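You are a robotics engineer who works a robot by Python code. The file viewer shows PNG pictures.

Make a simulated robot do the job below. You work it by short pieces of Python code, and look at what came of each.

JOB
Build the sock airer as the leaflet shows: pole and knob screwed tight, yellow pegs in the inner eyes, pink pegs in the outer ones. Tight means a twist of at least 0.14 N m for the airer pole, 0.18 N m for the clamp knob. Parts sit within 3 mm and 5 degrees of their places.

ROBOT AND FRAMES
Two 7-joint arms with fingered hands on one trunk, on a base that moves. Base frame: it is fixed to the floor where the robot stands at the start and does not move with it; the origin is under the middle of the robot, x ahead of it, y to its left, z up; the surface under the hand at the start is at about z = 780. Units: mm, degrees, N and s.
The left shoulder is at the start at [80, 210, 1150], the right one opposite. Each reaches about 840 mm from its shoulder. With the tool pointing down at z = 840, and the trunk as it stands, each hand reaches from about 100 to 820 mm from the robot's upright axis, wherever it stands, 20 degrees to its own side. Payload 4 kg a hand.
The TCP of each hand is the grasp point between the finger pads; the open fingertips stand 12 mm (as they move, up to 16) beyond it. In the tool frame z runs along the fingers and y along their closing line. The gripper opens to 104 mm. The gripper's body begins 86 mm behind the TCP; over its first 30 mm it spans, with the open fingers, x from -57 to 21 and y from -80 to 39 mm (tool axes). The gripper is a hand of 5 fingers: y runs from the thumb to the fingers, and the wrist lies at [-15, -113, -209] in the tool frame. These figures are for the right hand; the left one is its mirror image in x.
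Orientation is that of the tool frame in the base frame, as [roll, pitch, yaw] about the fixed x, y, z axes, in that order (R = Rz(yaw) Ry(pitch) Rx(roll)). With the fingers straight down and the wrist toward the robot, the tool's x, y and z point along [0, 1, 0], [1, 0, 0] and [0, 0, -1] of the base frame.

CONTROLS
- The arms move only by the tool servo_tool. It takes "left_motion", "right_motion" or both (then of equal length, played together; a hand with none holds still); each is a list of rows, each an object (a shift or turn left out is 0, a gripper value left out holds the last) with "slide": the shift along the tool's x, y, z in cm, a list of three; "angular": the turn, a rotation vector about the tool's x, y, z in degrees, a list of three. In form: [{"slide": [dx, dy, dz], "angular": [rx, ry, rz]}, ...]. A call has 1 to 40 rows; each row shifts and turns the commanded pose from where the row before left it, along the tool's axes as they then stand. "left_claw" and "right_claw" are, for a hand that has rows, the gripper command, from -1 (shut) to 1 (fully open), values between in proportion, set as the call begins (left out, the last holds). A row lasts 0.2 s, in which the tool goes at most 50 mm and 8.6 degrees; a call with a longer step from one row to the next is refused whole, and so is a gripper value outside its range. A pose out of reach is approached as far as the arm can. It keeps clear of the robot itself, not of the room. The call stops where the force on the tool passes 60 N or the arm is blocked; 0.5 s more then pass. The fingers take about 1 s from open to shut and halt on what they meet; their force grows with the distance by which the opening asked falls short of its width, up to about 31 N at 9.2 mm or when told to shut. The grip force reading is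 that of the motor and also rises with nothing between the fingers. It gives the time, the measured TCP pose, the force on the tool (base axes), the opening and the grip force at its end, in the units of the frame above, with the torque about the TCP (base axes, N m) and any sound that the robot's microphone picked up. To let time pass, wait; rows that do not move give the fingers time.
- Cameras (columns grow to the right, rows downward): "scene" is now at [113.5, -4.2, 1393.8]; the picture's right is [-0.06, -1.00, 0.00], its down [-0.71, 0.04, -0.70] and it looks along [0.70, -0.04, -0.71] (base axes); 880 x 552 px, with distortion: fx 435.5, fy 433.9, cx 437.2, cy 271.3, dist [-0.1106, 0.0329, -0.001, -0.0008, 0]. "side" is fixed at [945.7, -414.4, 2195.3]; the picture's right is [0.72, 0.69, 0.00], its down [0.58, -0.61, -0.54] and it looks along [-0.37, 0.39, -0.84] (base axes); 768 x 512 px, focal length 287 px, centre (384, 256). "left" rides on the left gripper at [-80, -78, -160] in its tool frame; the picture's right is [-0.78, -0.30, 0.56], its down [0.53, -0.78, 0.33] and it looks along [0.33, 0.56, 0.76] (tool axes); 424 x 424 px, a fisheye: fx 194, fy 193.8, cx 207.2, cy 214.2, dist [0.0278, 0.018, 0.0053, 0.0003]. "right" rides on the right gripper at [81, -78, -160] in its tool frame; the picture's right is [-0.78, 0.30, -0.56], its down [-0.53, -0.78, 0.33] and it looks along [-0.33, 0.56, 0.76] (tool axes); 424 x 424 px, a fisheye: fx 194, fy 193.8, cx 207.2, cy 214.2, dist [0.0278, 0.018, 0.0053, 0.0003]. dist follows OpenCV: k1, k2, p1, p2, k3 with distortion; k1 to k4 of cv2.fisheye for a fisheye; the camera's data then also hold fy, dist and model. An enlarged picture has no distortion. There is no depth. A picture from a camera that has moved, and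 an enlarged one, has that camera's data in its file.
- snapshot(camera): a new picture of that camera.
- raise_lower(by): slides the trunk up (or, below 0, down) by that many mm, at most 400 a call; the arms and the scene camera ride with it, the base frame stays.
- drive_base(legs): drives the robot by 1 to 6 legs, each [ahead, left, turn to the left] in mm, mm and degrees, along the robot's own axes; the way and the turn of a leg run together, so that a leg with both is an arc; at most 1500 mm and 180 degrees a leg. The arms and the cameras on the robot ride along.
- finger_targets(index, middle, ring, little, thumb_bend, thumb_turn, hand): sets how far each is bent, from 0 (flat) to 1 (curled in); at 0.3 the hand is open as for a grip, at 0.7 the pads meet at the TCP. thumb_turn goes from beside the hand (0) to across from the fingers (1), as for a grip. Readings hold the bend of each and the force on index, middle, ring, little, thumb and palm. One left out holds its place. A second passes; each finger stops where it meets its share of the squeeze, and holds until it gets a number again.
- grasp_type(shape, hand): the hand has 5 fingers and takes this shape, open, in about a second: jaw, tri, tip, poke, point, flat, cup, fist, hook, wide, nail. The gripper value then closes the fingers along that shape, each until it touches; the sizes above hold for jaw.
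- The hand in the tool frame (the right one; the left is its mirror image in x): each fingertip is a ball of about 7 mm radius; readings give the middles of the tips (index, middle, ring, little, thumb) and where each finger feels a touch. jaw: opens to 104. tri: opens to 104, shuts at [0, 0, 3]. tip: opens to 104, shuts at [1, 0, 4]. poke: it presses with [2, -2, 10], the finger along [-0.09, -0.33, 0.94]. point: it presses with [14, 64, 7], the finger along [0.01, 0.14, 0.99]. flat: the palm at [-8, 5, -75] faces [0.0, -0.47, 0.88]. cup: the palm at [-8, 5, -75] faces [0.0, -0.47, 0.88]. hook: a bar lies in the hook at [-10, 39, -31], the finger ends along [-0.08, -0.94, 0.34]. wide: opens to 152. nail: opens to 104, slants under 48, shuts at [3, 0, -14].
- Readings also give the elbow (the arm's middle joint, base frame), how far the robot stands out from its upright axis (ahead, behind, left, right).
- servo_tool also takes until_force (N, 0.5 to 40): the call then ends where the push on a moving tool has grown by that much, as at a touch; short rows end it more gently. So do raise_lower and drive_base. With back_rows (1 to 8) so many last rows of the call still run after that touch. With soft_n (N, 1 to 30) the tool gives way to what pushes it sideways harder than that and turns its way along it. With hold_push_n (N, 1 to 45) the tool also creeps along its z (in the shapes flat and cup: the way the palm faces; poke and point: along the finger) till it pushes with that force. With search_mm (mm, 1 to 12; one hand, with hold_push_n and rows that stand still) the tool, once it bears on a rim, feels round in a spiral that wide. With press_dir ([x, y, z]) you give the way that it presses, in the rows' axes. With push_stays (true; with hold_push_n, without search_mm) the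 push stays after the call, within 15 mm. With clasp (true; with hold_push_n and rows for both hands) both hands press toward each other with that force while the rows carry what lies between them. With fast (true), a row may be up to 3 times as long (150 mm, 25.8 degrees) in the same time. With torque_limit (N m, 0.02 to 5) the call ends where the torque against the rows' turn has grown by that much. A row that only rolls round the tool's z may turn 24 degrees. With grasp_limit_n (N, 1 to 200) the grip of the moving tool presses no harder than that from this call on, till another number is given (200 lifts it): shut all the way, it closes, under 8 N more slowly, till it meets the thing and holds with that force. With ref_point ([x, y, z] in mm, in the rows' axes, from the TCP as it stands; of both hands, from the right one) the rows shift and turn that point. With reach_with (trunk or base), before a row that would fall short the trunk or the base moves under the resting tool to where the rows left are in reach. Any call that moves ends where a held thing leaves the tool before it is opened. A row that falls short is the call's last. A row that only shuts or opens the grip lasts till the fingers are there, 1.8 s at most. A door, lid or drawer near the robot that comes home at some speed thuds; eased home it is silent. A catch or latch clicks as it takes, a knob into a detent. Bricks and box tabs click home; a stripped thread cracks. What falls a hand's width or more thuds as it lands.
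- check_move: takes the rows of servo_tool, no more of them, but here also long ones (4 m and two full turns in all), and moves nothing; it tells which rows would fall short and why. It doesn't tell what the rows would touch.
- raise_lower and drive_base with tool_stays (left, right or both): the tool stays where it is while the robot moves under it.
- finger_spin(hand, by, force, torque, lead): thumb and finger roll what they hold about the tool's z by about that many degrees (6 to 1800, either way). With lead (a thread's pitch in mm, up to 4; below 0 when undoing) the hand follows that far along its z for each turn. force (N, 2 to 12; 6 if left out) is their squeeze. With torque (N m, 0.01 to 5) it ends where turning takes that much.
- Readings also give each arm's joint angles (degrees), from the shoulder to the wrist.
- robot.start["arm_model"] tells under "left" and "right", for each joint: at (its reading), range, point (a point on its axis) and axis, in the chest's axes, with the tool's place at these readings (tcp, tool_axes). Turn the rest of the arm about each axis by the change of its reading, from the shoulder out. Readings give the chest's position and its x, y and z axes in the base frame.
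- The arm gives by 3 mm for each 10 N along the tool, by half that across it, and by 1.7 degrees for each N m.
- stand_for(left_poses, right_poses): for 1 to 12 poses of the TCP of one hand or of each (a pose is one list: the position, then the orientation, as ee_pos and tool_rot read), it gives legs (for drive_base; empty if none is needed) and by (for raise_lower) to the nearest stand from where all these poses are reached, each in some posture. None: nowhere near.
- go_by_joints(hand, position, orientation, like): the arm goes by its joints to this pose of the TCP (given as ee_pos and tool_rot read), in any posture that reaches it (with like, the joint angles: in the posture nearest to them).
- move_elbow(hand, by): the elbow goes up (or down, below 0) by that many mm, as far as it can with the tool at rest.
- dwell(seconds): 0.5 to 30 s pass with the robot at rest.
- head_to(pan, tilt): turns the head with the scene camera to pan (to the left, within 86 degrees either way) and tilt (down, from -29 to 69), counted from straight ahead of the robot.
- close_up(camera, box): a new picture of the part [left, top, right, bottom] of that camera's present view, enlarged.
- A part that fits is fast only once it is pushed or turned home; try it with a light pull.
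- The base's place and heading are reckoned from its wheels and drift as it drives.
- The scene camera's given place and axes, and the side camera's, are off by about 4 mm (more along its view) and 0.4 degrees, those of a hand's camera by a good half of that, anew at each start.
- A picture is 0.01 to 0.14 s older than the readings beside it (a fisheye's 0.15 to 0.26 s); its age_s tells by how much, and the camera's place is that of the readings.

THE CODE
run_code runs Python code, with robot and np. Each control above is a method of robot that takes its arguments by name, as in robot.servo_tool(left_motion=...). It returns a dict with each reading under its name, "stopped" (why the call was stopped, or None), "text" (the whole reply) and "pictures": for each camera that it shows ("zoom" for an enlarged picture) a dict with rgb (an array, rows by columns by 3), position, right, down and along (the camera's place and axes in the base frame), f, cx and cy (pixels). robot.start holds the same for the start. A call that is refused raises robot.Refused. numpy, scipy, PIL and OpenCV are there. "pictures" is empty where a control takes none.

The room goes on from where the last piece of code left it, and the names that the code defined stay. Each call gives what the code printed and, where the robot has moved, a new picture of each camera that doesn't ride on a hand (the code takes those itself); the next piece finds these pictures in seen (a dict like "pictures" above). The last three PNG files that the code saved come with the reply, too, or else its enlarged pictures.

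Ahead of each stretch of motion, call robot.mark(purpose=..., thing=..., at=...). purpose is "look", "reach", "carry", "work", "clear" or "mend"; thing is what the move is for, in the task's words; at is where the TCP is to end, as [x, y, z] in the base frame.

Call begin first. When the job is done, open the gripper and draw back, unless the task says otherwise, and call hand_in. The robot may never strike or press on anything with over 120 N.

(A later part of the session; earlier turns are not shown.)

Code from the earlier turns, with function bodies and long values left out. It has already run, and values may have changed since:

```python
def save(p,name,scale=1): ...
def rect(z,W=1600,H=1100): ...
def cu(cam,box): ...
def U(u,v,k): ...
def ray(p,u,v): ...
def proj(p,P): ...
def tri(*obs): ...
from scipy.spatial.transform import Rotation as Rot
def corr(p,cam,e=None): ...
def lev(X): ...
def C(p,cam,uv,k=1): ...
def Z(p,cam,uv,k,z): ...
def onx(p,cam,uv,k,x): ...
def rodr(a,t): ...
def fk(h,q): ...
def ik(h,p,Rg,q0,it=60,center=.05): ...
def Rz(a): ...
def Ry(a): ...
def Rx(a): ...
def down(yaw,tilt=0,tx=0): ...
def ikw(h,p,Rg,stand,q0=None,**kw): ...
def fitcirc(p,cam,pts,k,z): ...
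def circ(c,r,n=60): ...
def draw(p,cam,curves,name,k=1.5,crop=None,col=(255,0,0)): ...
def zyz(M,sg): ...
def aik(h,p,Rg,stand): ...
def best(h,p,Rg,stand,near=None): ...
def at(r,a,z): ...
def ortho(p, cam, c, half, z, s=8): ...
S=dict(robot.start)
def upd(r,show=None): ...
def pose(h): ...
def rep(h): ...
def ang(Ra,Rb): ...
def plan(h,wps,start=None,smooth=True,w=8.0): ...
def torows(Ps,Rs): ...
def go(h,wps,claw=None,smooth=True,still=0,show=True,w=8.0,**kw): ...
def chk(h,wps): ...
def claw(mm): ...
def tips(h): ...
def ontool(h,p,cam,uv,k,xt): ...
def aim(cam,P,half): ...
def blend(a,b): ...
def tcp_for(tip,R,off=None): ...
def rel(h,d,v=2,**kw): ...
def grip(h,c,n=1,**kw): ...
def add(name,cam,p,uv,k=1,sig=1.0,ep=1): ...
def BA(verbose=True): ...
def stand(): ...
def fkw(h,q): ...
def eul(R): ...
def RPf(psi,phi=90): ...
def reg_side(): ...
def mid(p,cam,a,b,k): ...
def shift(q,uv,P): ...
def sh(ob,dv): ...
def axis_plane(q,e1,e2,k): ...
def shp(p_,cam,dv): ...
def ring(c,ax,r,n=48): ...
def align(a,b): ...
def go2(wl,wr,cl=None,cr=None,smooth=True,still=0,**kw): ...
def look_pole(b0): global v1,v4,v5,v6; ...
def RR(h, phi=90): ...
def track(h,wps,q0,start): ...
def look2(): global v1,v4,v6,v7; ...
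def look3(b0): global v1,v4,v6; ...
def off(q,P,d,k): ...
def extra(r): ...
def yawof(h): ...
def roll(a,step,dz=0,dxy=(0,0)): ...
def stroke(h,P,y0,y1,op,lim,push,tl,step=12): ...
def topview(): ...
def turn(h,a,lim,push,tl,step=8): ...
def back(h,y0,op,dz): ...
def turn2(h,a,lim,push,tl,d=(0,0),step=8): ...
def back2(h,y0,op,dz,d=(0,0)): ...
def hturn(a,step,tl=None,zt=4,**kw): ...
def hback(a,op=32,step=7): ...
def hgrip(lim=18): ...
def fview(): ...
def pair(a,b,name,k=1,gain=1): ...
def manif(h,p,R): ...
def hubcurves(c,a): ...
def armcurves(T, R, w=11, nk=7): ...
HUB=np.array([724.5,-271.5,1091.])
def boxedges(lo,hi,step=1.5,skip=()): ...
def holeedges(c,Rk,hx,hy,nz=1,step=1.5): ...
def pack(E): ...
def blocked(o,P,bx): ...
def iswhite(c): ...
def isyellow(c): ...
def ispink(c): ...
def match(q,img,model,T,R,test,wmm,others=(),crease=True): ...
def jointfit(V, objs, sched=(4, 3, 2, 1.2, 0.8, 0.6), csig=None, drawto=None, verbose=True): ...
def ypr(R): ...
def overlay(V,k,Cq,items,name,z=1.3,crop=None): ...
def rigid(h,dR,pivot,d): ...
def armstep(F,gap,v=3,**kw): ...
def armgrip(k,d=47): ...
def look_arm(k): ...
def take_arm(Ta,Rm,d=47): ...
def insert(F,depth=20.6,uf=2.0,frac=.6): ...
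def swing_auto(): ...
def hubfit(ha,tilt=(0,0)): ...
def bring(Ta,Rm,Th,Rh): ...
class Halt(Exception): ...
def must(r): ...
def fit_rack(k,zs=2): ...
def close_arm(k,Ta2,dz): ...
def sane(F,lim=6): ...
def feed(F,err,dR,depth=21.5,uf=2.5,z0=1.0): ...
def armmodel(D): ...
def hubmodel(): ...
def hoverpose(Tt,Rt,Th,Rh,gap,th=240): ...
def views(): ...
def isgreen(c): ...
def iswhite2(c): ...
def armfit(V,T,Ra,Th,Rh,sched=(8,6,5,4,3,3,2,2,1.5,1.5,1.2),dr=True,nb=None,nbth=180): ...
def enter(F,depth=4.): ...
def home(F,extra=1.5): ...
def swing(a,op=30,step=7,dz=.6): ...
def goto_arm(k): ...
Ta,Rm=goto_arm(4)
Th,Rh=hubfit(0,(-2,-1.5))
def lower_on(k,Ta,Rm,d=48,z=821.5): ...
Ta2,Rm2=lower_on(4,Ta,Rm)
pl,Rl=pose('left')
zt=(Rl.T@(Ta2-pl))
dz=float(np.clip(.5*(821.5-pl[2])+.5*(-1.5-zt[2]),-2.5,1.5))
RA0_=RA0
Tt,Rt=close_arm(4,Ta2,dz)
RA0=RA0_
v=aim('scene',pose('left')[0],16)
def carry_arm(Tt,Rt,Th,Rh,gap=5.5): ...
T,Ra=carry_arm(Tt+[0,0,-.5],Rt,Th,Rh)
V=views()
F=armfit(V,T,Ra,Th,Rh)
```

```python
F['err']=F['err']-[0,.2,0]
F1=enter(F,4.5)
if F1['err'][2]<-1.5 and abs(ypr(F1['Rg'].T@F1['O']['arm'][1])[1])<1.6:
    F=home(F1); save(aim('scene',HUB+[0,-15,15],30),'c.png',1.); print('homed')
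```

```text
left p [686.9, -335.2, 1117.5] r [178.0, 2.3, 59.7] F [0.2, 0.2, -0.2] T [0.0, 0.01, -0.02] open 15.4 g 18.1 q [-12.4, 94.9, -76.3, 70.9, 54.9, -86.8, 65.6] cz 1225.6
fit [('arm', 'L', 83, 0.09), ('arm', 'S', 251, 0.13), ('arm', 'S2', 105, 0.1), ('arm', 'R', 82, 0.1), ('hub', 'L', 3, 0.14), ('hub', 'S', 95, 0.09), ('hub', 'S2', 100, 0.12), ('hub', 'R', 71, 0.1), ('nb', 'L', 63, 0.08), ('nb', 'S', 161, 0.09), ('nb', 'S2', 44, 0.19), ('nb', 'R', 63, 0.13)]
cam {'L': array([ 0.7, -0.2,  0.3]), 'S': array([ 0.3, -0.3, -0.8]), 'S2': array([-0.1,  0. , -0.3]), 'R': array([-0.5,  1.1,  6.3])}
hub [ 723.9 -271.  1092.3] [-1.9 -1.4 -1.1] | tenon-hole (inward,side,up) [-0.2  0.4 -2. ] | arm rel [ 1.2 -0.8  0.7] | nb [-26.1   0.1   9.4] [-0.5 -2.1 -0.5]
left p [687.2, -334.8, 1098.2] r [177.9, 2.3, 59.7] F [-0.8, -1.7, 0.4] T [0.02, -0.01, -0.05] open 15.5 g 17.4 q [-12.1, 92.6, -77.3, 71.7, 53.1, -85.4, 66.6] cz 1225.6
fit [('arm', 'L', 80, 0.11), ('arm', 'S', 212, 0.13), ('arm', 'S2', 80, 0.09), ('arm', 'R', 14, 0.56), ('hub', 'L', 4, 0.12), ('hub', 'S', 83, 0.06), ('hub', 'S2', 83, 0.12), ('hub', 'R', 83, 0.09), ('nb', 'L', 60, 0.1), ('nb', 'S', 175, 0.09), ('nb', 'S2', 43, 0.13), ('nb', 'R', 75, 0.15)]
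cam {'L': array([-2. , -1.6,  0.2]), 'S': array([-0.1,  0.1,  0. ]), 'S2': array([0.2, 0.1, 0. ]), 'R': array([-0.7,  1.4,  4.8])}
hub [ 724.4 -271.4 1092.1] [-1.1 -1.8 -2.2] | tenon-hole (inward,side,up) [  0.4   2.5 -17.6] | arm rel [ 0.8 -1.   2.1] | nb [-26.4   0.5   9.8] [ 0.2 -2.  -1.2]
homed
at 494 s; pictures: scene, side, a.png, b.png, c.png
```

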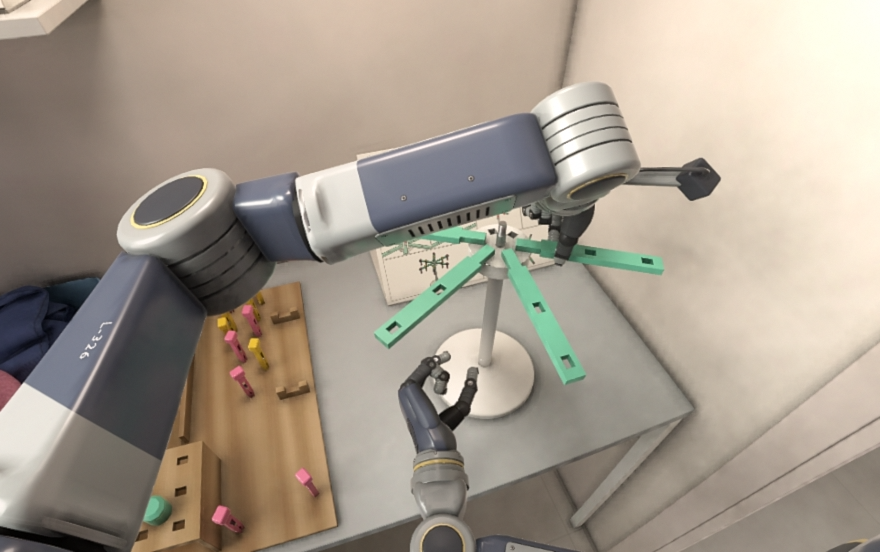

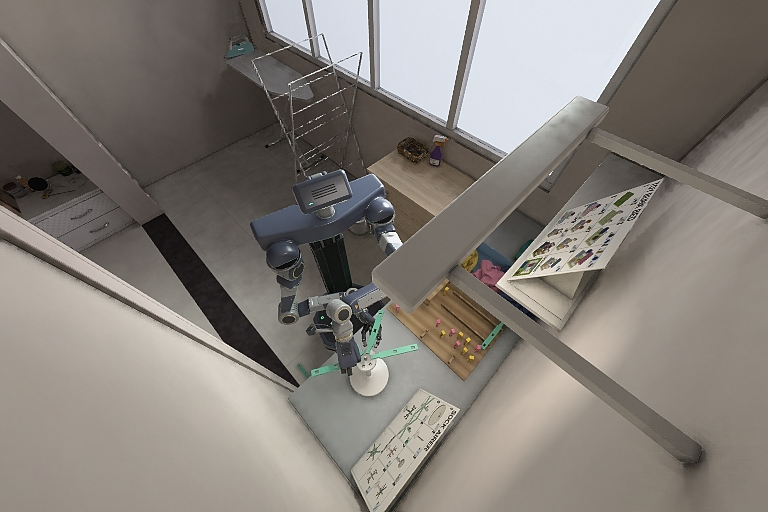

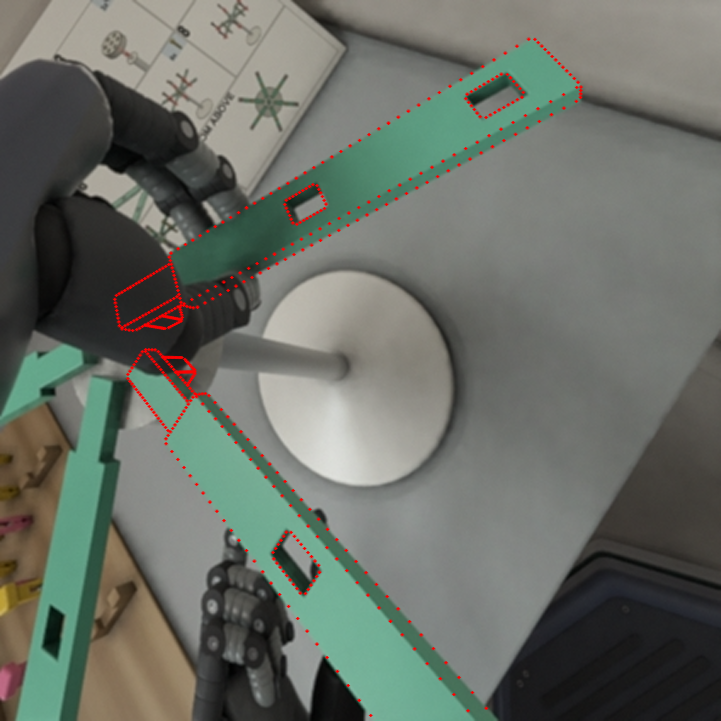

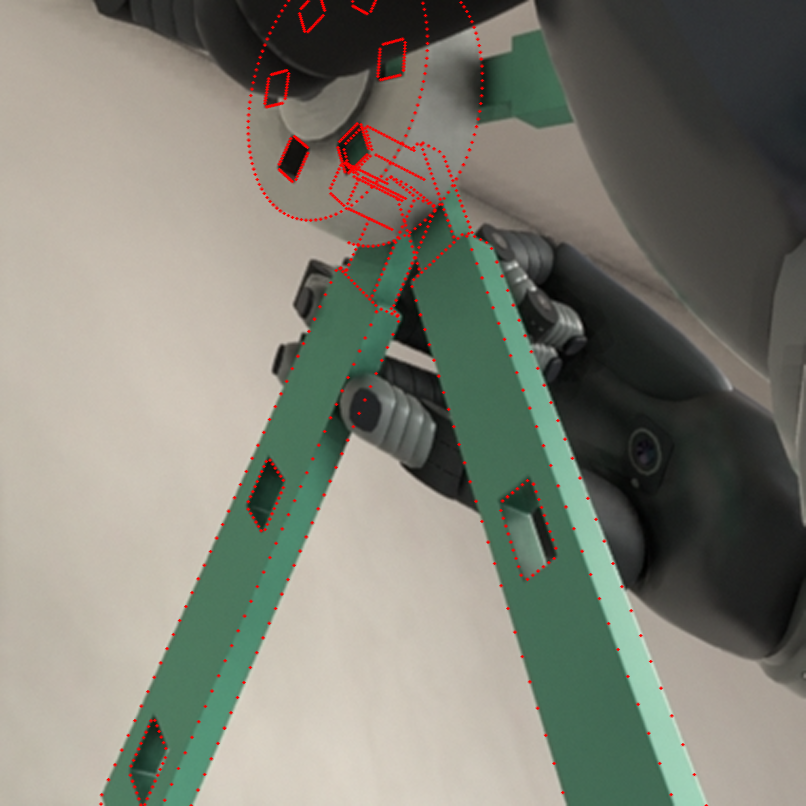

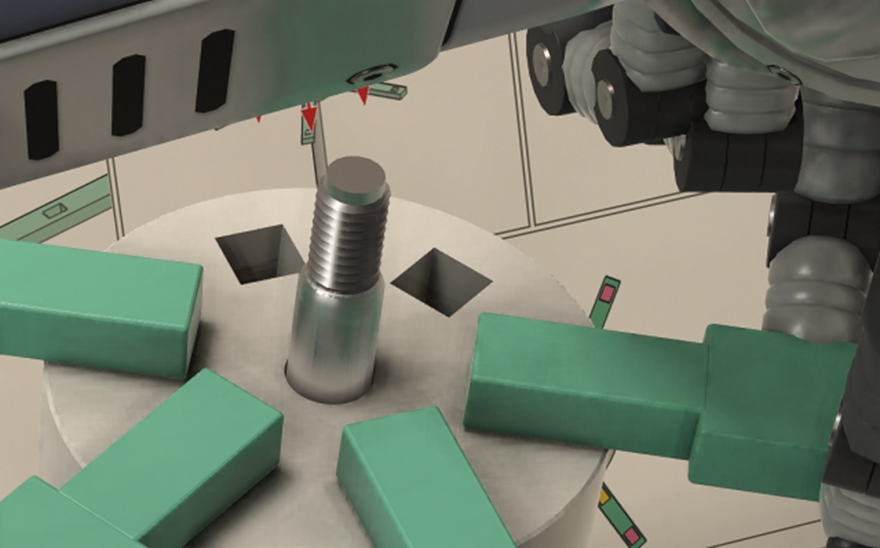

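```python
swing_auto()
pl,Rl=pose('left'); g=armgrip(5,48)
print(best('left',g,down(-.75),stand()))
chk('left',[(pl+[0,0,50],None,25),(np.array([(pl[0]+g[0])/2,0,1140]),down(-45),45),(g+[0,-30,130],down(-.75),45),(g+[0,0,-2],down(-.75),30)])
```

```text
left p [653.1, -266.9, 1097.6] r [179.8, -0.2, -3.2] F [-0.7, 0.5, 0.7] T [-0.02, -0.03, 0.0] open 30.7 g 0.1 q [6.4, 84.8, -67.0, 81.8, 84.3, -74.8, -5.6] cz 1227.6
(np.float64(9.664256529250638), array([ 32.5,  65.1,   1.5,  11.7,  15.2, -42.6, -27.6]), array([ 632.8,  231.1, 1081.7]))
26 every row is in reach
left fingertips at the last pose, as now bent (base frame): [[1051.0, 299.0, 819.0], [1050.0, 317.0, 819.0], [1021.0, 333.0, 878.0], [1020.0, 344.0, 885.0], [1005.0, 309.0, 820.0]]
at 498 s; pictures: scene, side
```

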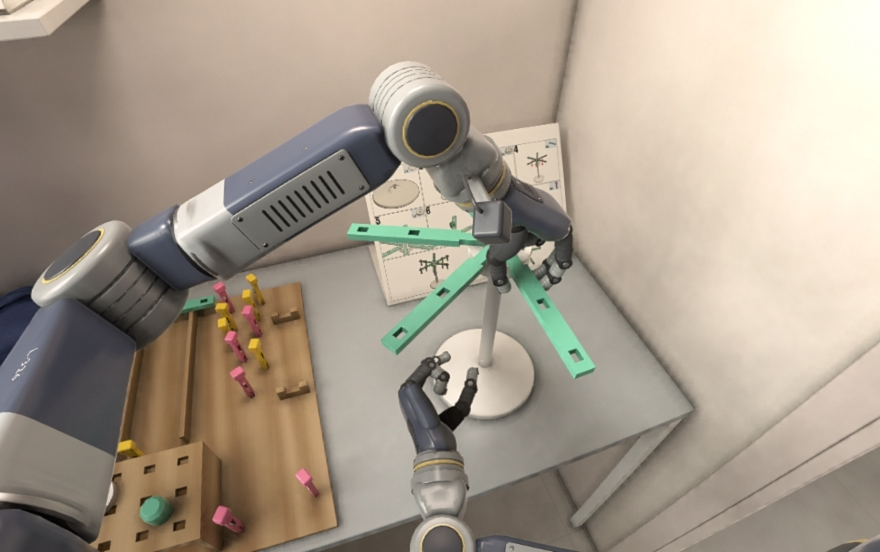

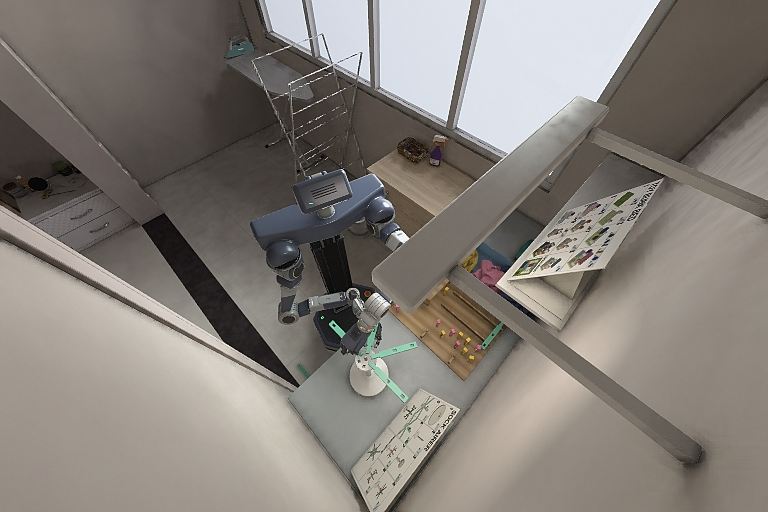

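```python
Ta,Rm=goto_arm(5)
Th,Rh=hubfit(0,(-2,0))
Ta2,Rm2=lower_on(5,Ta,Rm,z=821.0); pl,Rl=pose('left'); zt=(Rl.T@(Ta2-pl)); print('in tool',zt.round(1))
dz=float(np.clip(.5*(821.5-pl[2])+.5*(-1.5-zt[2]),-2.5,1.5)); print('dz',dz)
```

```text
left p [1028.1, 307.2, 864.3] r [-180.0, -0.2, 89.1] F [-0.2, 0.1, 0.5] T [0.02, 0.03, 0.01] open 32.4 g 0.2 q [43.8, 69.1, -62.3, 23.9, 63.9, -44.8, -12.0] cz 1224.6
arm off [-1.   0.9  1. ] [ 0.  -0.  89.1]
fit [('hub', 'S2', 113, 0.11)]
cam {'S2': array([-0. , -0. , -0.1])}
hub [ 724.7 -271.4 1091.7] [-3.   0.4  1.5]
left p [1027.3, 305.6, 821.3] r [-180.0, -0.2, 89.1] F [0.4, 0.1, 0.2] T [0.0, -0.01, 0.0] open 32.4 g 0.0 q [39.6, 67.3, -61.5, 14.4, 69.1, -38.8, -19.4] cz 1225.1
arm off [-1.   1.4 -0.6] [ 0.  -0.1 89.2]
in tool [50.9 -0.6 -1.4]
dz 0.03421737162106897
at 506 s; pictures: scene, side, c.png
```

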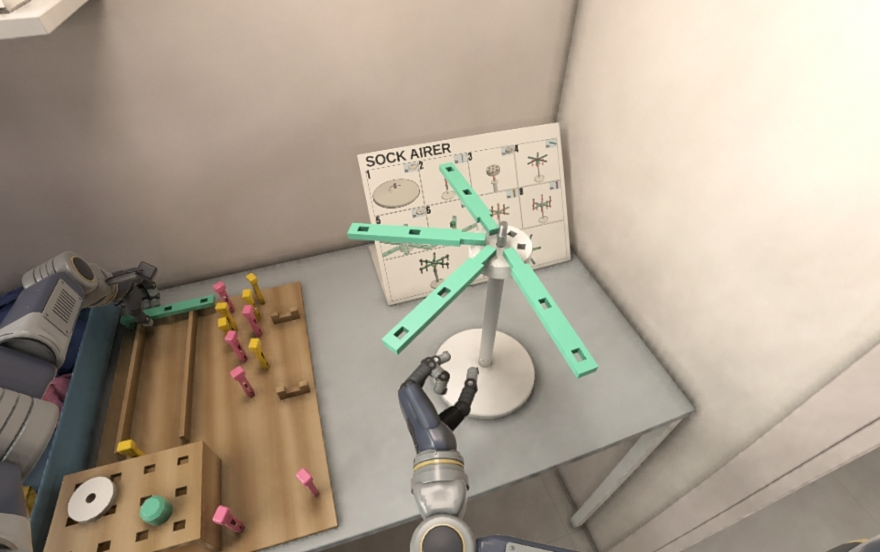

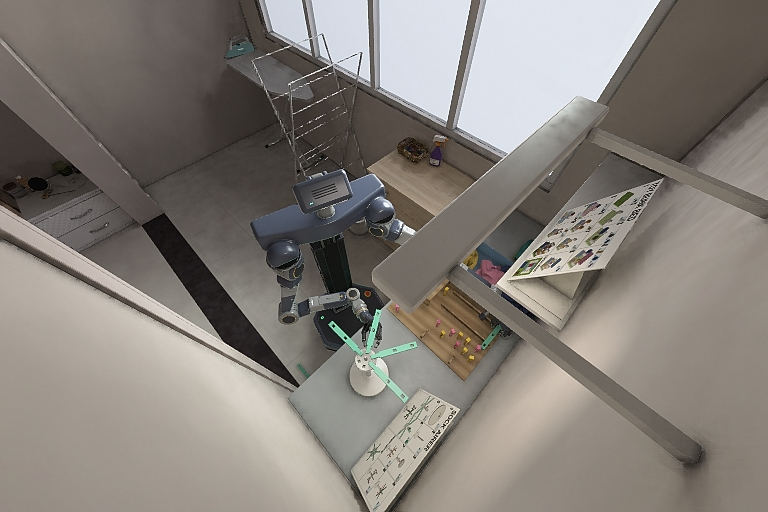

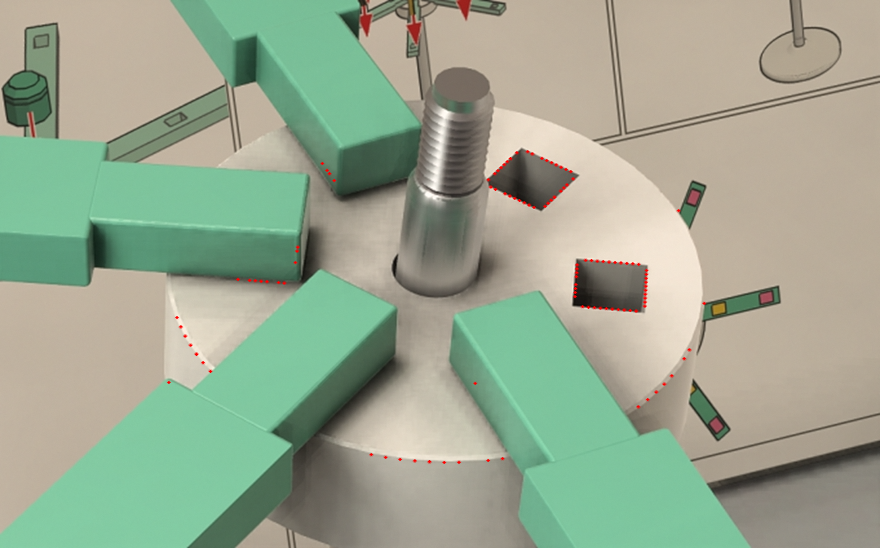

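```python
def hubmodel(free=range(6)):
    E=[]
    for k in range(6):
        if k in free: E+=holeedges(Rz(60*k)@[26,0,0],Rz(60*k),5.12,5.12,step=.8)
        E+=holeedges(Rz(60*k)@[26,0,-22],Rz(60*k),5.12,5.12,nz=-1,step=1.)
    for a in np.arange(0,360,3.):
        n=Rz(a)@[1,0,0]; E.append((n*39.8-[0,0,21.8],Rz(a)@[0,1,0],n,np.array([0,0,-1.]),0))
        if abs((a+30)%60-30)>14 or round(a/60)%6 in free: E.append((n*39.8-[0,0,.2],Rz(a)@[0,1,0],n,np.array([0,0,1.]),0))
    return pack(E),[]
HM=hubmodel([4,5]); Th,Rh=hubfit(1.5,(-2.5,0))
Tt,Rt=close_arm(5,Ta2,-.3)
if not (-4<Tt[2]<-.3): raise Halt('grip height')
T,Ra=carry_arm(Tt+[0,0,-.5],Rt,Th,Rh)
V=views(); F=armfit(V,T,Ra,Th,Rh)
```

```text
fit [('hub', 'S2', 116, 0.09)]
cam {'S2': array([-0.1, -0. , -0.2])}
hub [ 724.8 -271.4 1091.7] [-2.8  0.3  1.1]
left p [1027.2, 305.9, 821.5] r [-180.0, -0.2, 89.1] F [-0.3, -0.3, 0.7] T [-0.06, -0.02, 0.01] open 16.6 g 17.3 q [39.7, 67.3, -61.6, 14.5, 69.1, -38.9, -19.3] cz 1225.1
[[-9.2, 10.8, 4.6], [9.1, 10.3, 4.8], None, None, [0.1, -12.0, 2.9]] [8.6, 7.5, 0.0, 0.1, 15.9, 0.0]
in hand [50.8 -0.8 -2.3] [-179.9   -0.2    0.7] touch centre -0.7
left p [688.6, -337.2, 1126.4] r [179.1, 2.9, 61.9] F [1.3, -0.2, -0.4] T [0.02, 0.01, 0.02] open 15.7 g 17.5 q [-13.3, 97.7, -77.3, 68.0, 58.3, -87.1, 66.7] cz 1223.3
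[[-9.1, 10.3, 4.8], [9.3, 10.8, 4.1], None, None, [-0.5, -11.6, 2.4]] [8.9, 7.1, 0.0, 0.1, 15.8, 0.1]
fit [('arm', 'L', 76, 0.07), ('arm', 'S', 254, 0.1), ('arm', 'S2', 115, 0.09), ('arm', 'R', 76, 0.09), ('hub', 'L', 1, 0.39), ('hub', 'S', 71, 0.06), ('hub', 'S2', 75, 0.09), ('hub', 'R', 66, 0.09), ('nb', 'L', 74, 0.09), ('nb', 'S', 159, 0.08), ('nb', 'S2', 49, 0.17), ('nb', 'R', 55, 0.25)]
cam {'L': array([-0.1, -1.6, -0.1]), 'S': array([ 0.6, -0.3, -1.2]), 'S2': array([ 0. ,  0.1, -0.4]), 'R': array([-0.7,  1.6,  5.2])}
hub [ 724.6 -271.  1092.1] [-2.   0.4  1. ] | tenon-hole (inward,side,up) [-1.8  0.4  6.2] | arm rel [ 0.7 -0.6  0.1] | nb [-26.2  -0.    9.7] [ 0.1 -1.6 -0.1]
at 515 s; pictures: scene, side, a.png, b.png, c.png
```

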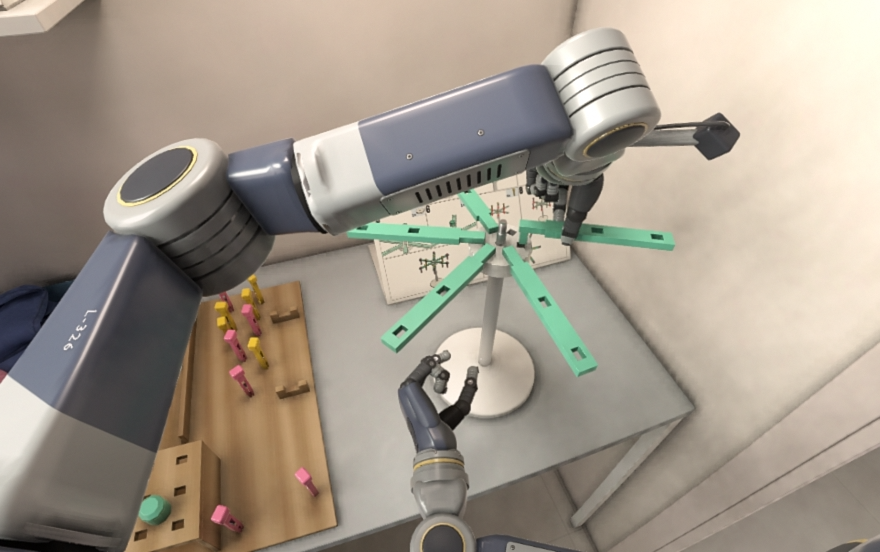

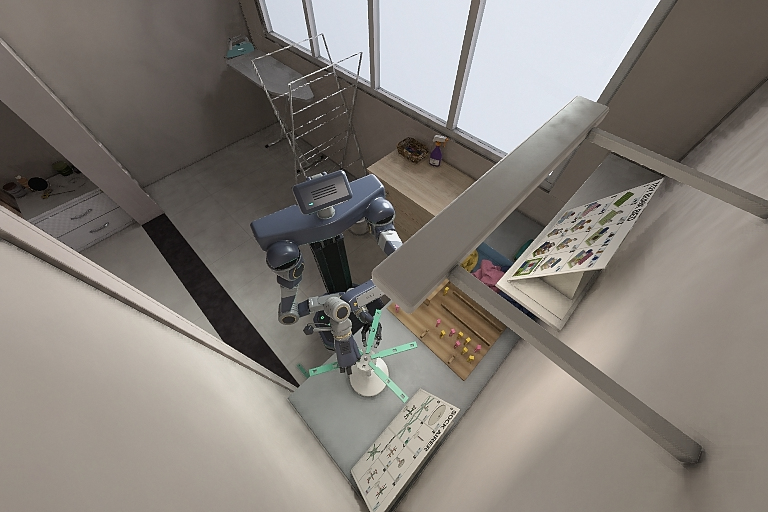

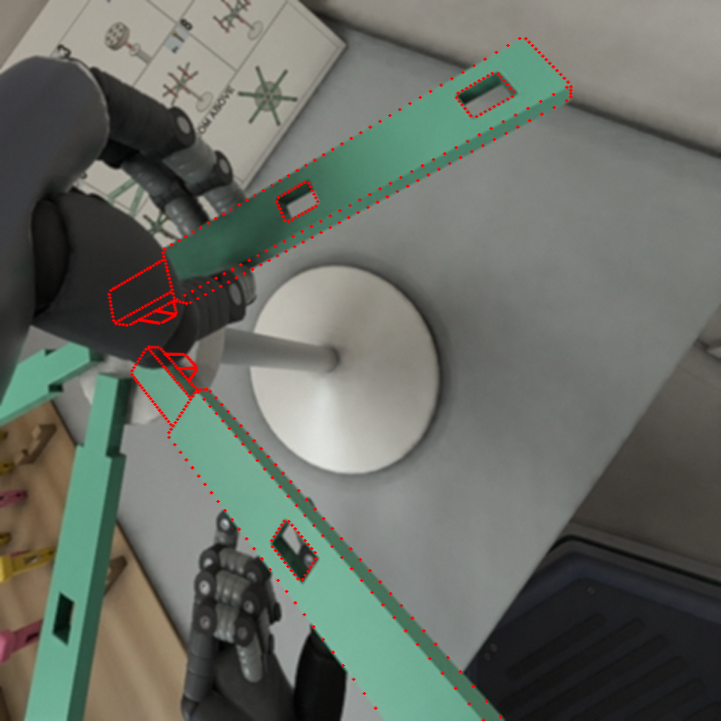

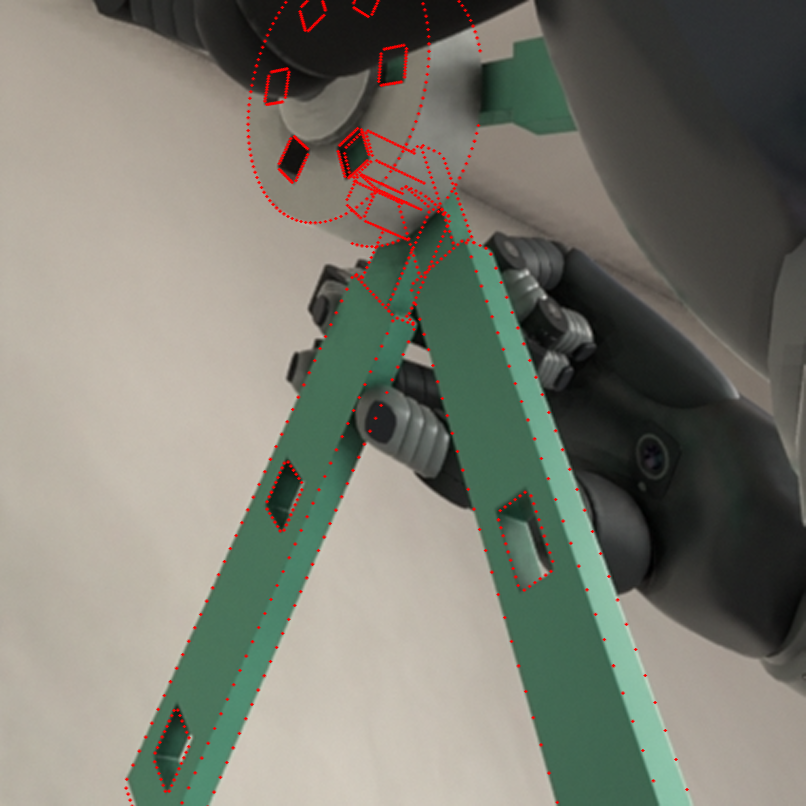

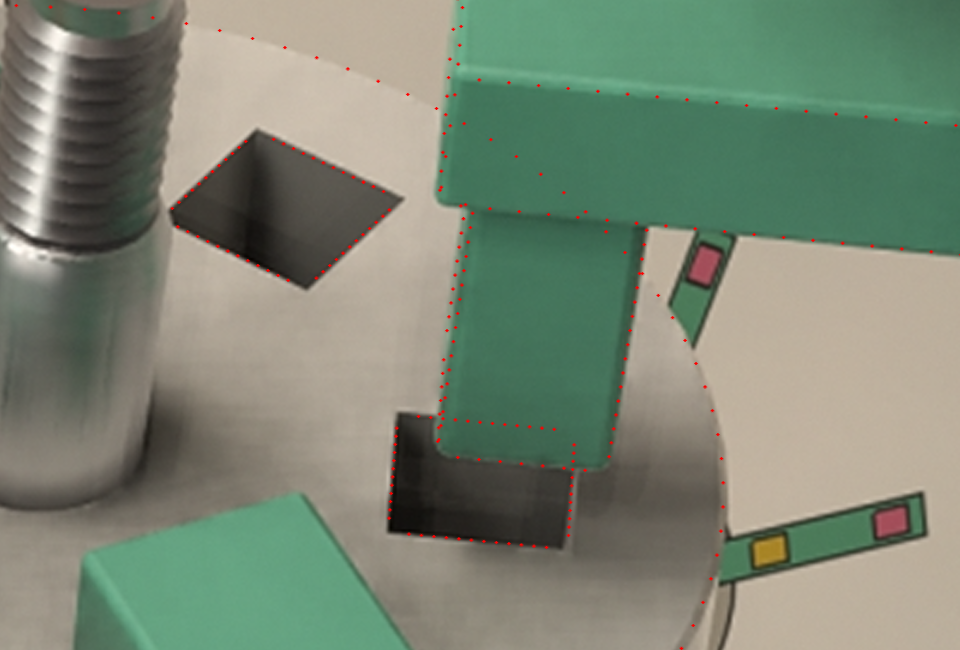

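```python
F['err']=F['err']-[0,.2,0]
F1=enter(F,4.5)
if F1['err'][2]<-1.5 and abs(ypr(F1['Rg'].T@F1['O']['arm'][1])[1])<1.6:
    F=home(F1); save(aim('scene',HUB+[0,-15,15],30),'c.png',1.); print('homed')
```

```text
left p [689.4, -335.5, 1118.5] r [178.6, 3.3, 61.9] F [0.1, 0.3, -0.1] T [-0.01, 0.0, 0.01] open 15.7 g 18.3 q [-12.4, 96.4, -77.6, 69.5, 57.2, -86.2, 67.7] cz 1223.3
fit [('arm', 'L', 81, 0.1), ('arm', 'S', 226, 0.12), ('arm', 'S2', 110, 0.11), ('arm', 'R', 87, 0.11), ('hub', 'S', 47, 0.06), ('hub', 'S2', 45, 0.12), ('hub', 'R', 71, 0.08), ('nb', 'L', 66, 0.1), ('nb', 'S', 154, 0.11), ('nb', 'S2', 42, 0.16), ('nb', 'R', 74, 0.1)]
cam {'L': array([-0.8, -1.1,  0.7]), 'S': array([ 0.1,  0. , -0.5]), 'S2': array([ 0.1,  0.2, -0.2]), 'R': array([-1.4,  2. ,  4.4])}
hub [ 724.6 -271.1 1092.2] [-1.9  0.1  1.3] | tenon-hole (inward,side,up) [ 0.6  0.9 -1.7] | arm rel [ 0.7 -0.1 -0.1] | nb [-26.1   0.1   9.5] [-0.5 -1.9  0.1]
left p [691.2, -337.3, 1098.1] r [178.6, 3.3, 61.9] F [-0.3, -1.4, 1.3] T [-0.03, -0.03, -0.01] open 16.5 g 18.0 q [-12.0, 94.1, -78.7, 70.7, 55.3, -84.8, 68.9] cz 1223.3
fit [('arm', 'L', 107, 0.07), ('arm', 'S', 214, 0.13), ('arm', 'S2', 75, 0.1), ('arm', 'R', 9, 0.09), ('hub', 'S', 54, 0.09), ('hub', 'S2', 53, 0.11), ('hub', 'R', 12, 1.04), ('nb', 'L', 58, 0.11), ('nb', 'S', 174, 0.1), ('nb', 'S2', 46, 0.2), ('nb', 'R', 8, 0.1)]
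cam {'L': array([-1.8,  1.5,  2.3]), 'S': array([ 0. , -0.3, -0. ]), 'S2': array([ 0.1, -0.2,  0.1]), 'R': array([ 0.4, -0.1, -0.9])}
hub [ 725.3 -270.4 1092. ] [-0.8 -1.2 -1.7] | tenon-hole (inward,side,up) [ -0.6  -0.5 -19.2] | arm rel [-0.   0.1  2.6] | nb [-27.   -0.7   9.7] [ 1.  -2.  -0.5]
homed
at 519 s; pictures: scene, side, a.png, b.png, c.png
```

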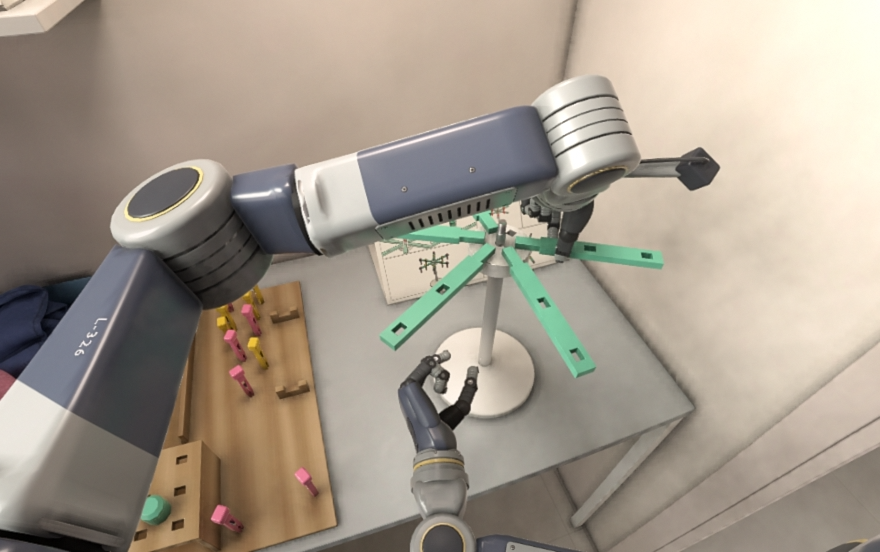

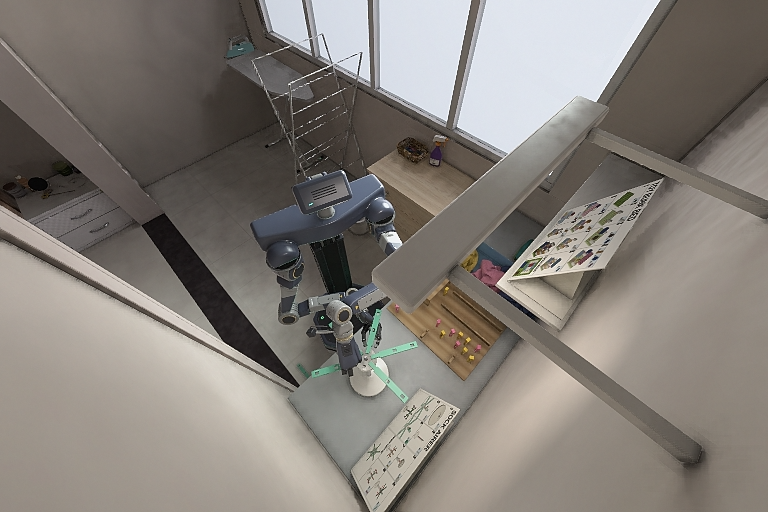

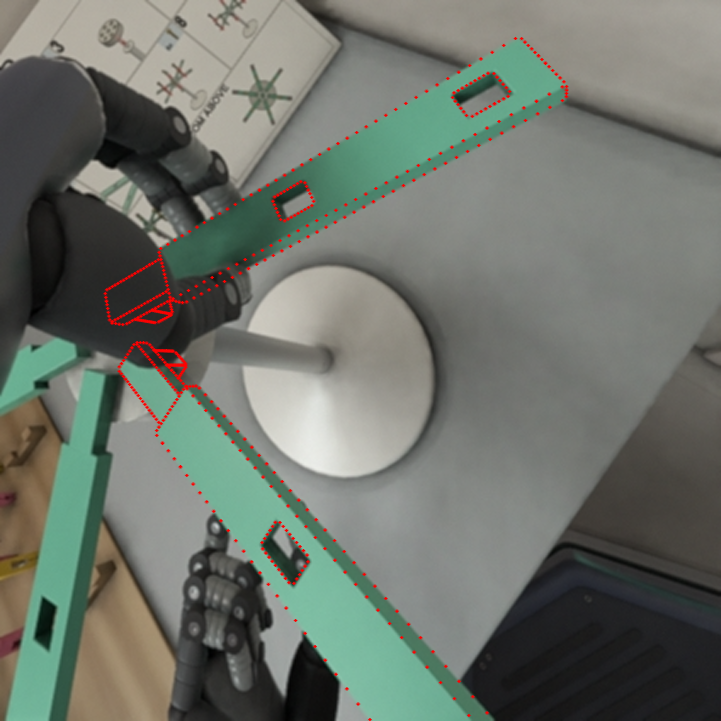

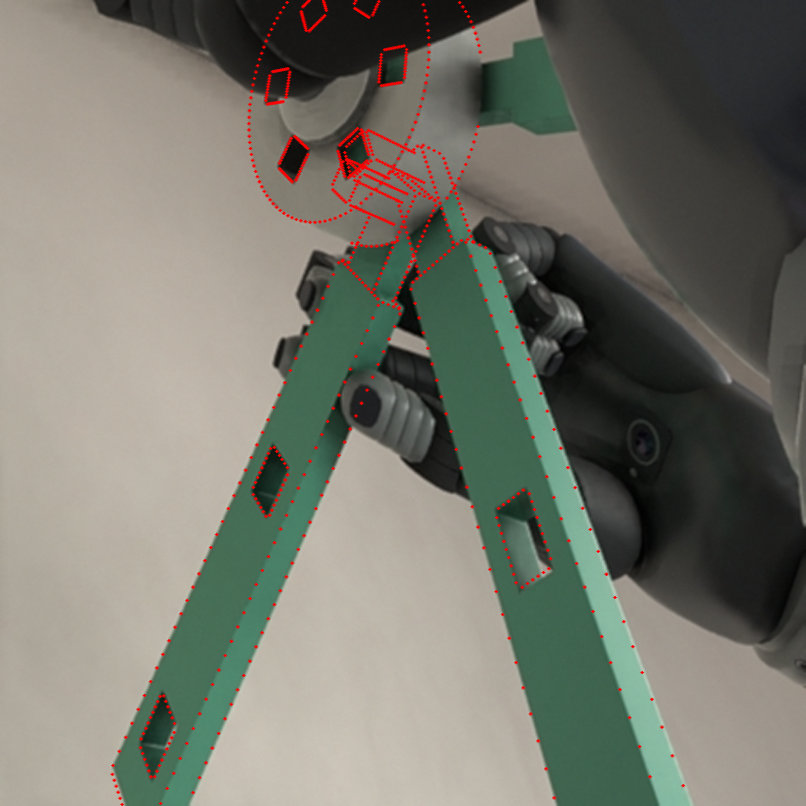

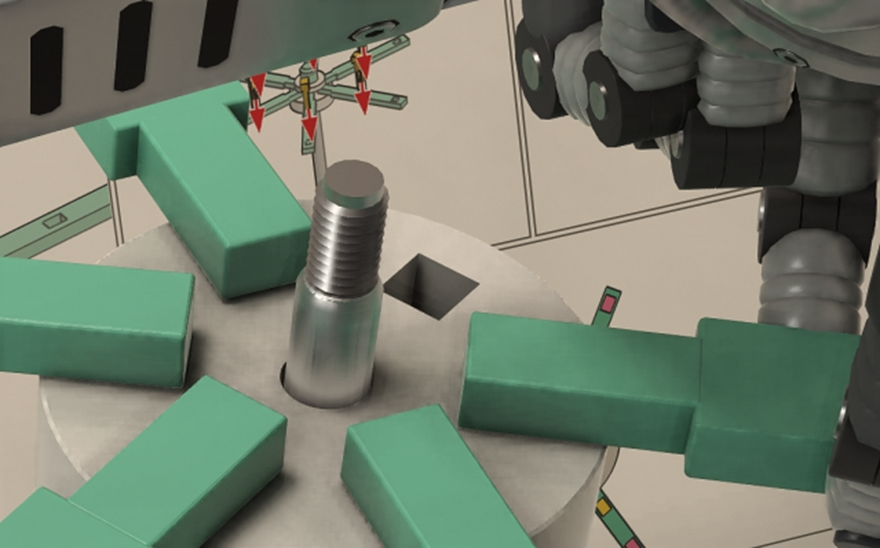

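```python
st=stand(); print(st,S['trunk travel left (down, up)'])
st2=(st[0]-300*np.cos(np.radians(st[2])),st[1]-300*np.sin(np.radians(st[2])),st[2],665.)
def allsol(h,p,R,st_,f=None,n=4):
    r=aik(h,np.array(p,float),R,st_)
    if r is None: return []
    Q,mg,E,Ec,W=r; ok=(mg>5)&(Q[:,5]<0)&(Q[:,1]>-5)&((Q[:,2]<20) if f is None else f(Q))
    idx=np.where(ok)[0]
    return [(Q[i].round(),round(mg[i]),E[i].round()) for i in idx[::max(1,len(idx)//n)]]
print('pick'); 
for s_ in allsol('right',(254,-507.6,10.6),down(-90),st2): print(s_)
Bc=Rz(st2[2]); oc=np.array([st2[0],st2[1],st2[3]])
def HO(x,y,z,phi,hd=0):
    Ra=Bc@Rz(hd)@Rx(phi)   # arm frame: x toward tenon, z up (phi=0 upright)
    g=oc+Bc@[x,y,z]
    return (g+Ra@[47,0,0],Ra@np.diag([1.,-1,-1])),(g,Ra)
for phi in (0,-30,-60,-90):
    for hd in (0,-20,20):
        (pL,RL),(pR,RR_)=HO(380,0,-200,phi,hd)
        a=allsol('left',pL,RL,st2,n=1); b=allsol('right',pR,RR_,st2,n=1)
        print(phi,hd,'L',max(allsol('left',pL,RL,st2,n=30),key=lambda s:s[1],default=None),'R',max(allsol('right',pR,RR_,st2,n=30,f=lambda Q:Q[:,2]<100),key=lambda s:s[1],default=None))
```

```text
(252.7, -32.4, -14.8, 1223.3) [-599.0, 241.0]
pick
(array([  45.,   50., -141.,   38.,   38.,  -42.,  134.]), 6, array([  94., -393.,  484.]))
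(array([  54.,   42., -117.,   38.,   17.,  -47.,  121.]), 30, array([  43., -380.,  448.]))
(array([ 58.,  32., -90.,  38.,  -4., -48., 107.]), 36, array([  13., -338.,  410.]))
(array([ 51.,  23., -53.,  38., -25., -45.,  94.]), 36, array([  13., -280.,  382.]))
(array([ 24.,  18.,   2.,  38., -47., -39.,  81.]), 36, array([  43., -225.,  372.]))
0 0 L (array([ 31.,  80., -78.,  95.,  98., -70., -30.]), 44, array([369., 329., 606.])) R (array([  26.,   43., -119.,   57., -145.,  -99.,   23.]), 16, array([ 133., -329.,  450.]))
0 -20 L (array([ 24.,  85., -82.,  84., 113., -74., -53.]), 39, array([383., 296., 633.])) R (array([  31.,   39., -121.,   63., -139.,  -93.,    4.]), 22, array([ 110., -331.,  436.]))
0 20 L (array([ 36.,  73., -74., 105.,  80., -72.,  -5.]), 42, array([352., 347., 572.])) R (array([  20.,   42., -110.,   48., -155., -108.,   43.]), 7, array([ 144., -313.,  447.]))
-30 0 L (array([ 46.,  57., -75.,  96., 109., -62., -55.]), 51, array([295., 372., 495.])) R (array([ 75.,  15., -94.,  81., 131., -79.,  74.]), 32, array([ -35., -258.,  374.]))
-30 -20 L (array([ 33.,  64., -73.,  79., 124., -76., -73.]), 39, array([341., 328., 528.])) R (array([  59.,   51., -134.,   91., -146.,  -55.,    7.]), 13, array([  38., -416.,  486.]))
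-30 20 L (array([ 35.,  24., -41., 113.,  69., -80., -39.]), 34, array([191., 277., 384.])) R (array([ 43.,  28., -75.,  66., 141., -93.,  76.]), 22, array([  42., -306.,  397.]))
-60 0 L (array([ 47.,  31., -62.,  86., 121., -73., -81.]), 42, array([205., 320., 401.])) R (array([  72.,   46., -104.,  100.,  128.,  -54.,   91.]), 35, array([ -20., -400.,  460.]))
-60 -20 L (array([ 30.,  46., -61.,  66., 136., -87., -89.]), 28, array([288., 300., 447.])) R (array([  82.,   51., -124.,  115.,  131.,  -22.,   86.]), 23, array([ -61., -415.,  484.]))
-60 20 L (array([ 47.,   5., -43., 103.,  96., -72., -74.]), 43, array([ 95., 245., 363.])) R (array([ 52.,  45., -85.,  83., 128., -80.,  90.]), 35, array([  50., -381.,  451.]))
-90 0 L (array([  22.,   18.,  -31.,   67.,  136.,  -89., -100.]), 26, array([166., 247., 373.])) R (array([  55.,   89., -109.,  113.,  129.,  -33.,  118.]), 34, array([  71., -467.,  664.]))
-90 -20 L (array([  15.,   35.,  -43.,   47.,  149., -102.,  -99.]), 13, array([251., 241., 409.])) R (array([  49.,  103., -122.,  127.,   24.,   -6., -119.]), 20, array([  96., -447.,  742.]))
-90 20 L (array([  28.,    2.,  -28.,   82.,  130.,  -79., -107.]), 34, array([ 81., 234., 363.])) R (array([ 49.,  70., -91.,  97., 120., -69., 109.]), 44, array([  92., -441.,  563.]))
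at 519 s; pictures: none, as the robot has not moved
```

```python
p=robot.snapshot(camera='side')['pictures']['side']
print([Z(p,'side',uv,1,z).round() for uv,z in [((300,185),0),((322,178),0),((368,167),750),((400,215),750),((165,215),0),((298,385),0)]])
robot.mark(purpose='work',thing='green arm',at=[652,-270,1097]); swing(-65.5)
pl,Rl=pose('left'); robot.mark(purpose='clear',thing='green arm',at=[float(pl[0]),float(pl[1]),1150.])
must(go('left',[(pl+[0,0,8],None,6),(pl+[0,0,55],None,25)],claw=claw(36)))
robot.mark(purpose='mend',thing='fallen green arm',at=[254,-507,11])
r=upd(robot.drive_base(legs=[[-270,0,0]])); print(S['robot x, y, heading'],S['chest position']); rep('both')
```

```text
[array([-1319.,   634.,     0.]), array([-1234.,   869.,     0.]), array([-333.,  748.,  750.]), array([156., 566., 750.]), array([-1946.,  -565.,     0.]), array([ 285., -592.,    0.])]
left p [650.7, -266.4, 1097.8] r [179.8, -0.1, -3.7] F [0.2, -0.9, -0.2] T [-0.01, -0.01, -0.04] open 30.9 g 0.1 q [6.6, 85.7, -68.1, 81.8, 85.8, -73.8, -5.8] cz 1227.4
left p [650.6, -267.8, 1152.8] r [179.8, 0.0, -3.6] F [-0.3, 0.0, -0.2] T [0.02, 0.04, 0.01] open 35.5 g 0.0 q [5.0, 93.0, -64.6, 77.9, 91.0, -78.3, -5.4] cz 1224.7
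[-3.9, 35.6, -14.8] [-2.9, 36.4, 1225.5]
left p [398.2, -199.9, 1153.1] r [179.9, 0.0, -3.4] F [1.3, -0.4, 0.4] T [0.0, 0.07, 0.0] open 35.5 g 0.1 q [5.0, 93.0, -64.6, 77.8, 91.0, -78.3, -5.4] cz 1225.5
right p [410.7, -126.9, 933.4] r [-23.5, 89.9, -75.6] F [-0.4, 0.1, -0.1] T [0.0, 0.01, -0.01] open 30.7 g 0.0 q [57.9, 17.4, -129.9, 98.6, -77.8, -73.0, 2.8] cz 1225.5
at 527 s; pictures: scene, side
```

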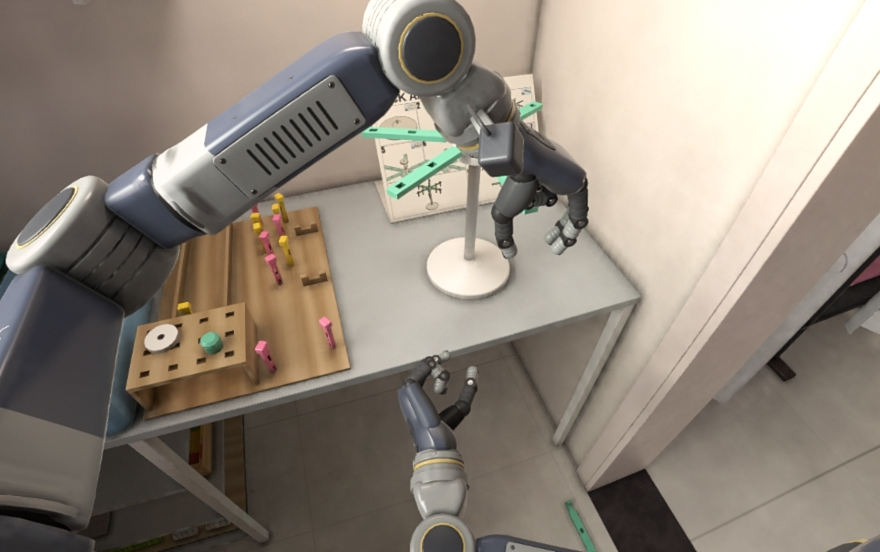

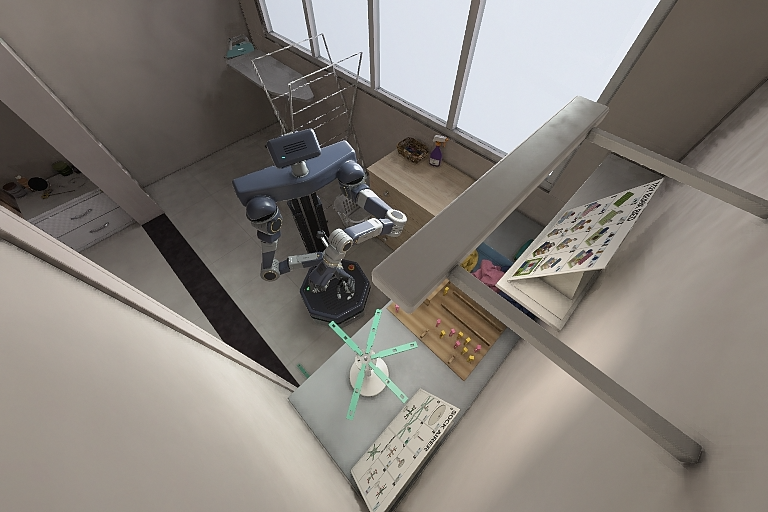

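```python
p=robot.snapshot(camera='scene')['pictures']['scene']
print([Z(p,'scene',uv,1,0).round() for uv in [(588,490),(645,470),(558,443),(265,541),(569,503),(592,550)]])
st=stand(); Bc=Rz(st[2]); DZ=560; oc=np.array([st[0],st[1],st[3]])
(pL,RL),(pR,RR_)=HO(370,0,-200,-50)
wL=pL-RL[:,2]*75; print(pL,wL,pR)
pr,Rr=pose('right'); pl,Rl=pose('left')
pre=np.array([254,-507.5,70+DZ+0.])
wl=[(pl+[-10,110,0],down(-95,0,0),40),(wL,RL,40)]; wr=[(pr+[-40,-120,-60],Rot.from_rotvec(Rot.from_matrix(down(-90)@Rr.T).as_rotvec()*.35).as_matrix()@Rr,40),(pre,down(-90),40)]
for q,e,m,E in track('right',wr,S['right_joint angles'],(pr,Rr))[::3]: print('R',np.round(q),np.round(e,1),round(m),E.round())
for q,e,m,E in track('left',wl,S['left_joint angles'],(pl,Rl))[::3]: print('L',np.round(q),np.round(e,1),round(m),E.round())
chk('left',wl); chk('right',wr)
v=aim('scene',(300,-507,5),35); save(v,'a.png',1)
```

```text
[array([ 366., -597.,    0.]), array([ 355., -814.,    0.]), array([ 542., -581.,    0.]), array([540., 407.,   0.]), array([ 352., -519.,    0.]), array([ 207., -518.,    0.])]
[ 400.3  -70.1 1025.5] [ 414.9  -14.6 1073.7] [ 354.8  -58.1 1025.5]
R [  50.   20. -125.   99.  -74.  -77.    3.] 0.0 22 [  55. -298.  947.]
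R [  45.   22. -123.   95.  -73.  -88.   18.] 0.0 24 [  68. -303.  951.]
R [  50.   19. -121.   92.  -72.  -95.   35.] 0.0 20 [  51. -294.  945.]
R [  59.   18. -121.   90.  -66.  -98.   52.] 0.0 17 [  32. -292.  942.]
R [  71.   21. -123.   87.  -53.  -96.   73.] 0.0 19 [  13. -307.  948.]
R [  80.   26. -121.   83.  -37.  -88.   90.] 0.0 26 [  -9. -326.  959.]
R [  87.   29. -112.   74.  -22.  -71.   98.] 0.0 20 [ -28. -331.  964.]
R [ 87.  26. -95.  64. -13. -58.  92.] 0.0 20 [ -26. -312.  954.]
L [  4.  92. -63.  77.  89. -80.  -6.] 0.0 32 [ 425.  180. 1224.]
L [ 15.  87. -57.  90.  90. -86.  -6.] 0.0 29 [ 425.  237. 1197.]
L [ 32.  70. -52. 102.  94. -81. -18.] 0.0 34 [ 388.  314. 1111.]
L [ 42.  45. -48. 102. 101. -81. -44.] 0.0 34 [ 301.  326. 1004.]
L [ 44.  33. -42.  95. 109. -87. -62.] 0.0 28 [252. 304. 964.]
12 every row is in reach
left fingertips at the last pose, as now bent (base frame): [[399.0, -30.0, 1090.0], [416.0, -34.0, 1090.0], [448.0, 25.0, 1103.0], [460.0, 28.0, 1107.0], [416.0, 0.0, 1051.0]]
21 every row is in reach
right fingertips at the last pose, as now bent (base frame): [[254.0, -530.0, 628.0], [245.0, -504.0, 679.0], [229.0, -501.0, 686.0], [218.0, -499.0, 693.0], [254.0, -485.0, 629.0]]
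at 527 s; pictures: scene, side, a.png
```

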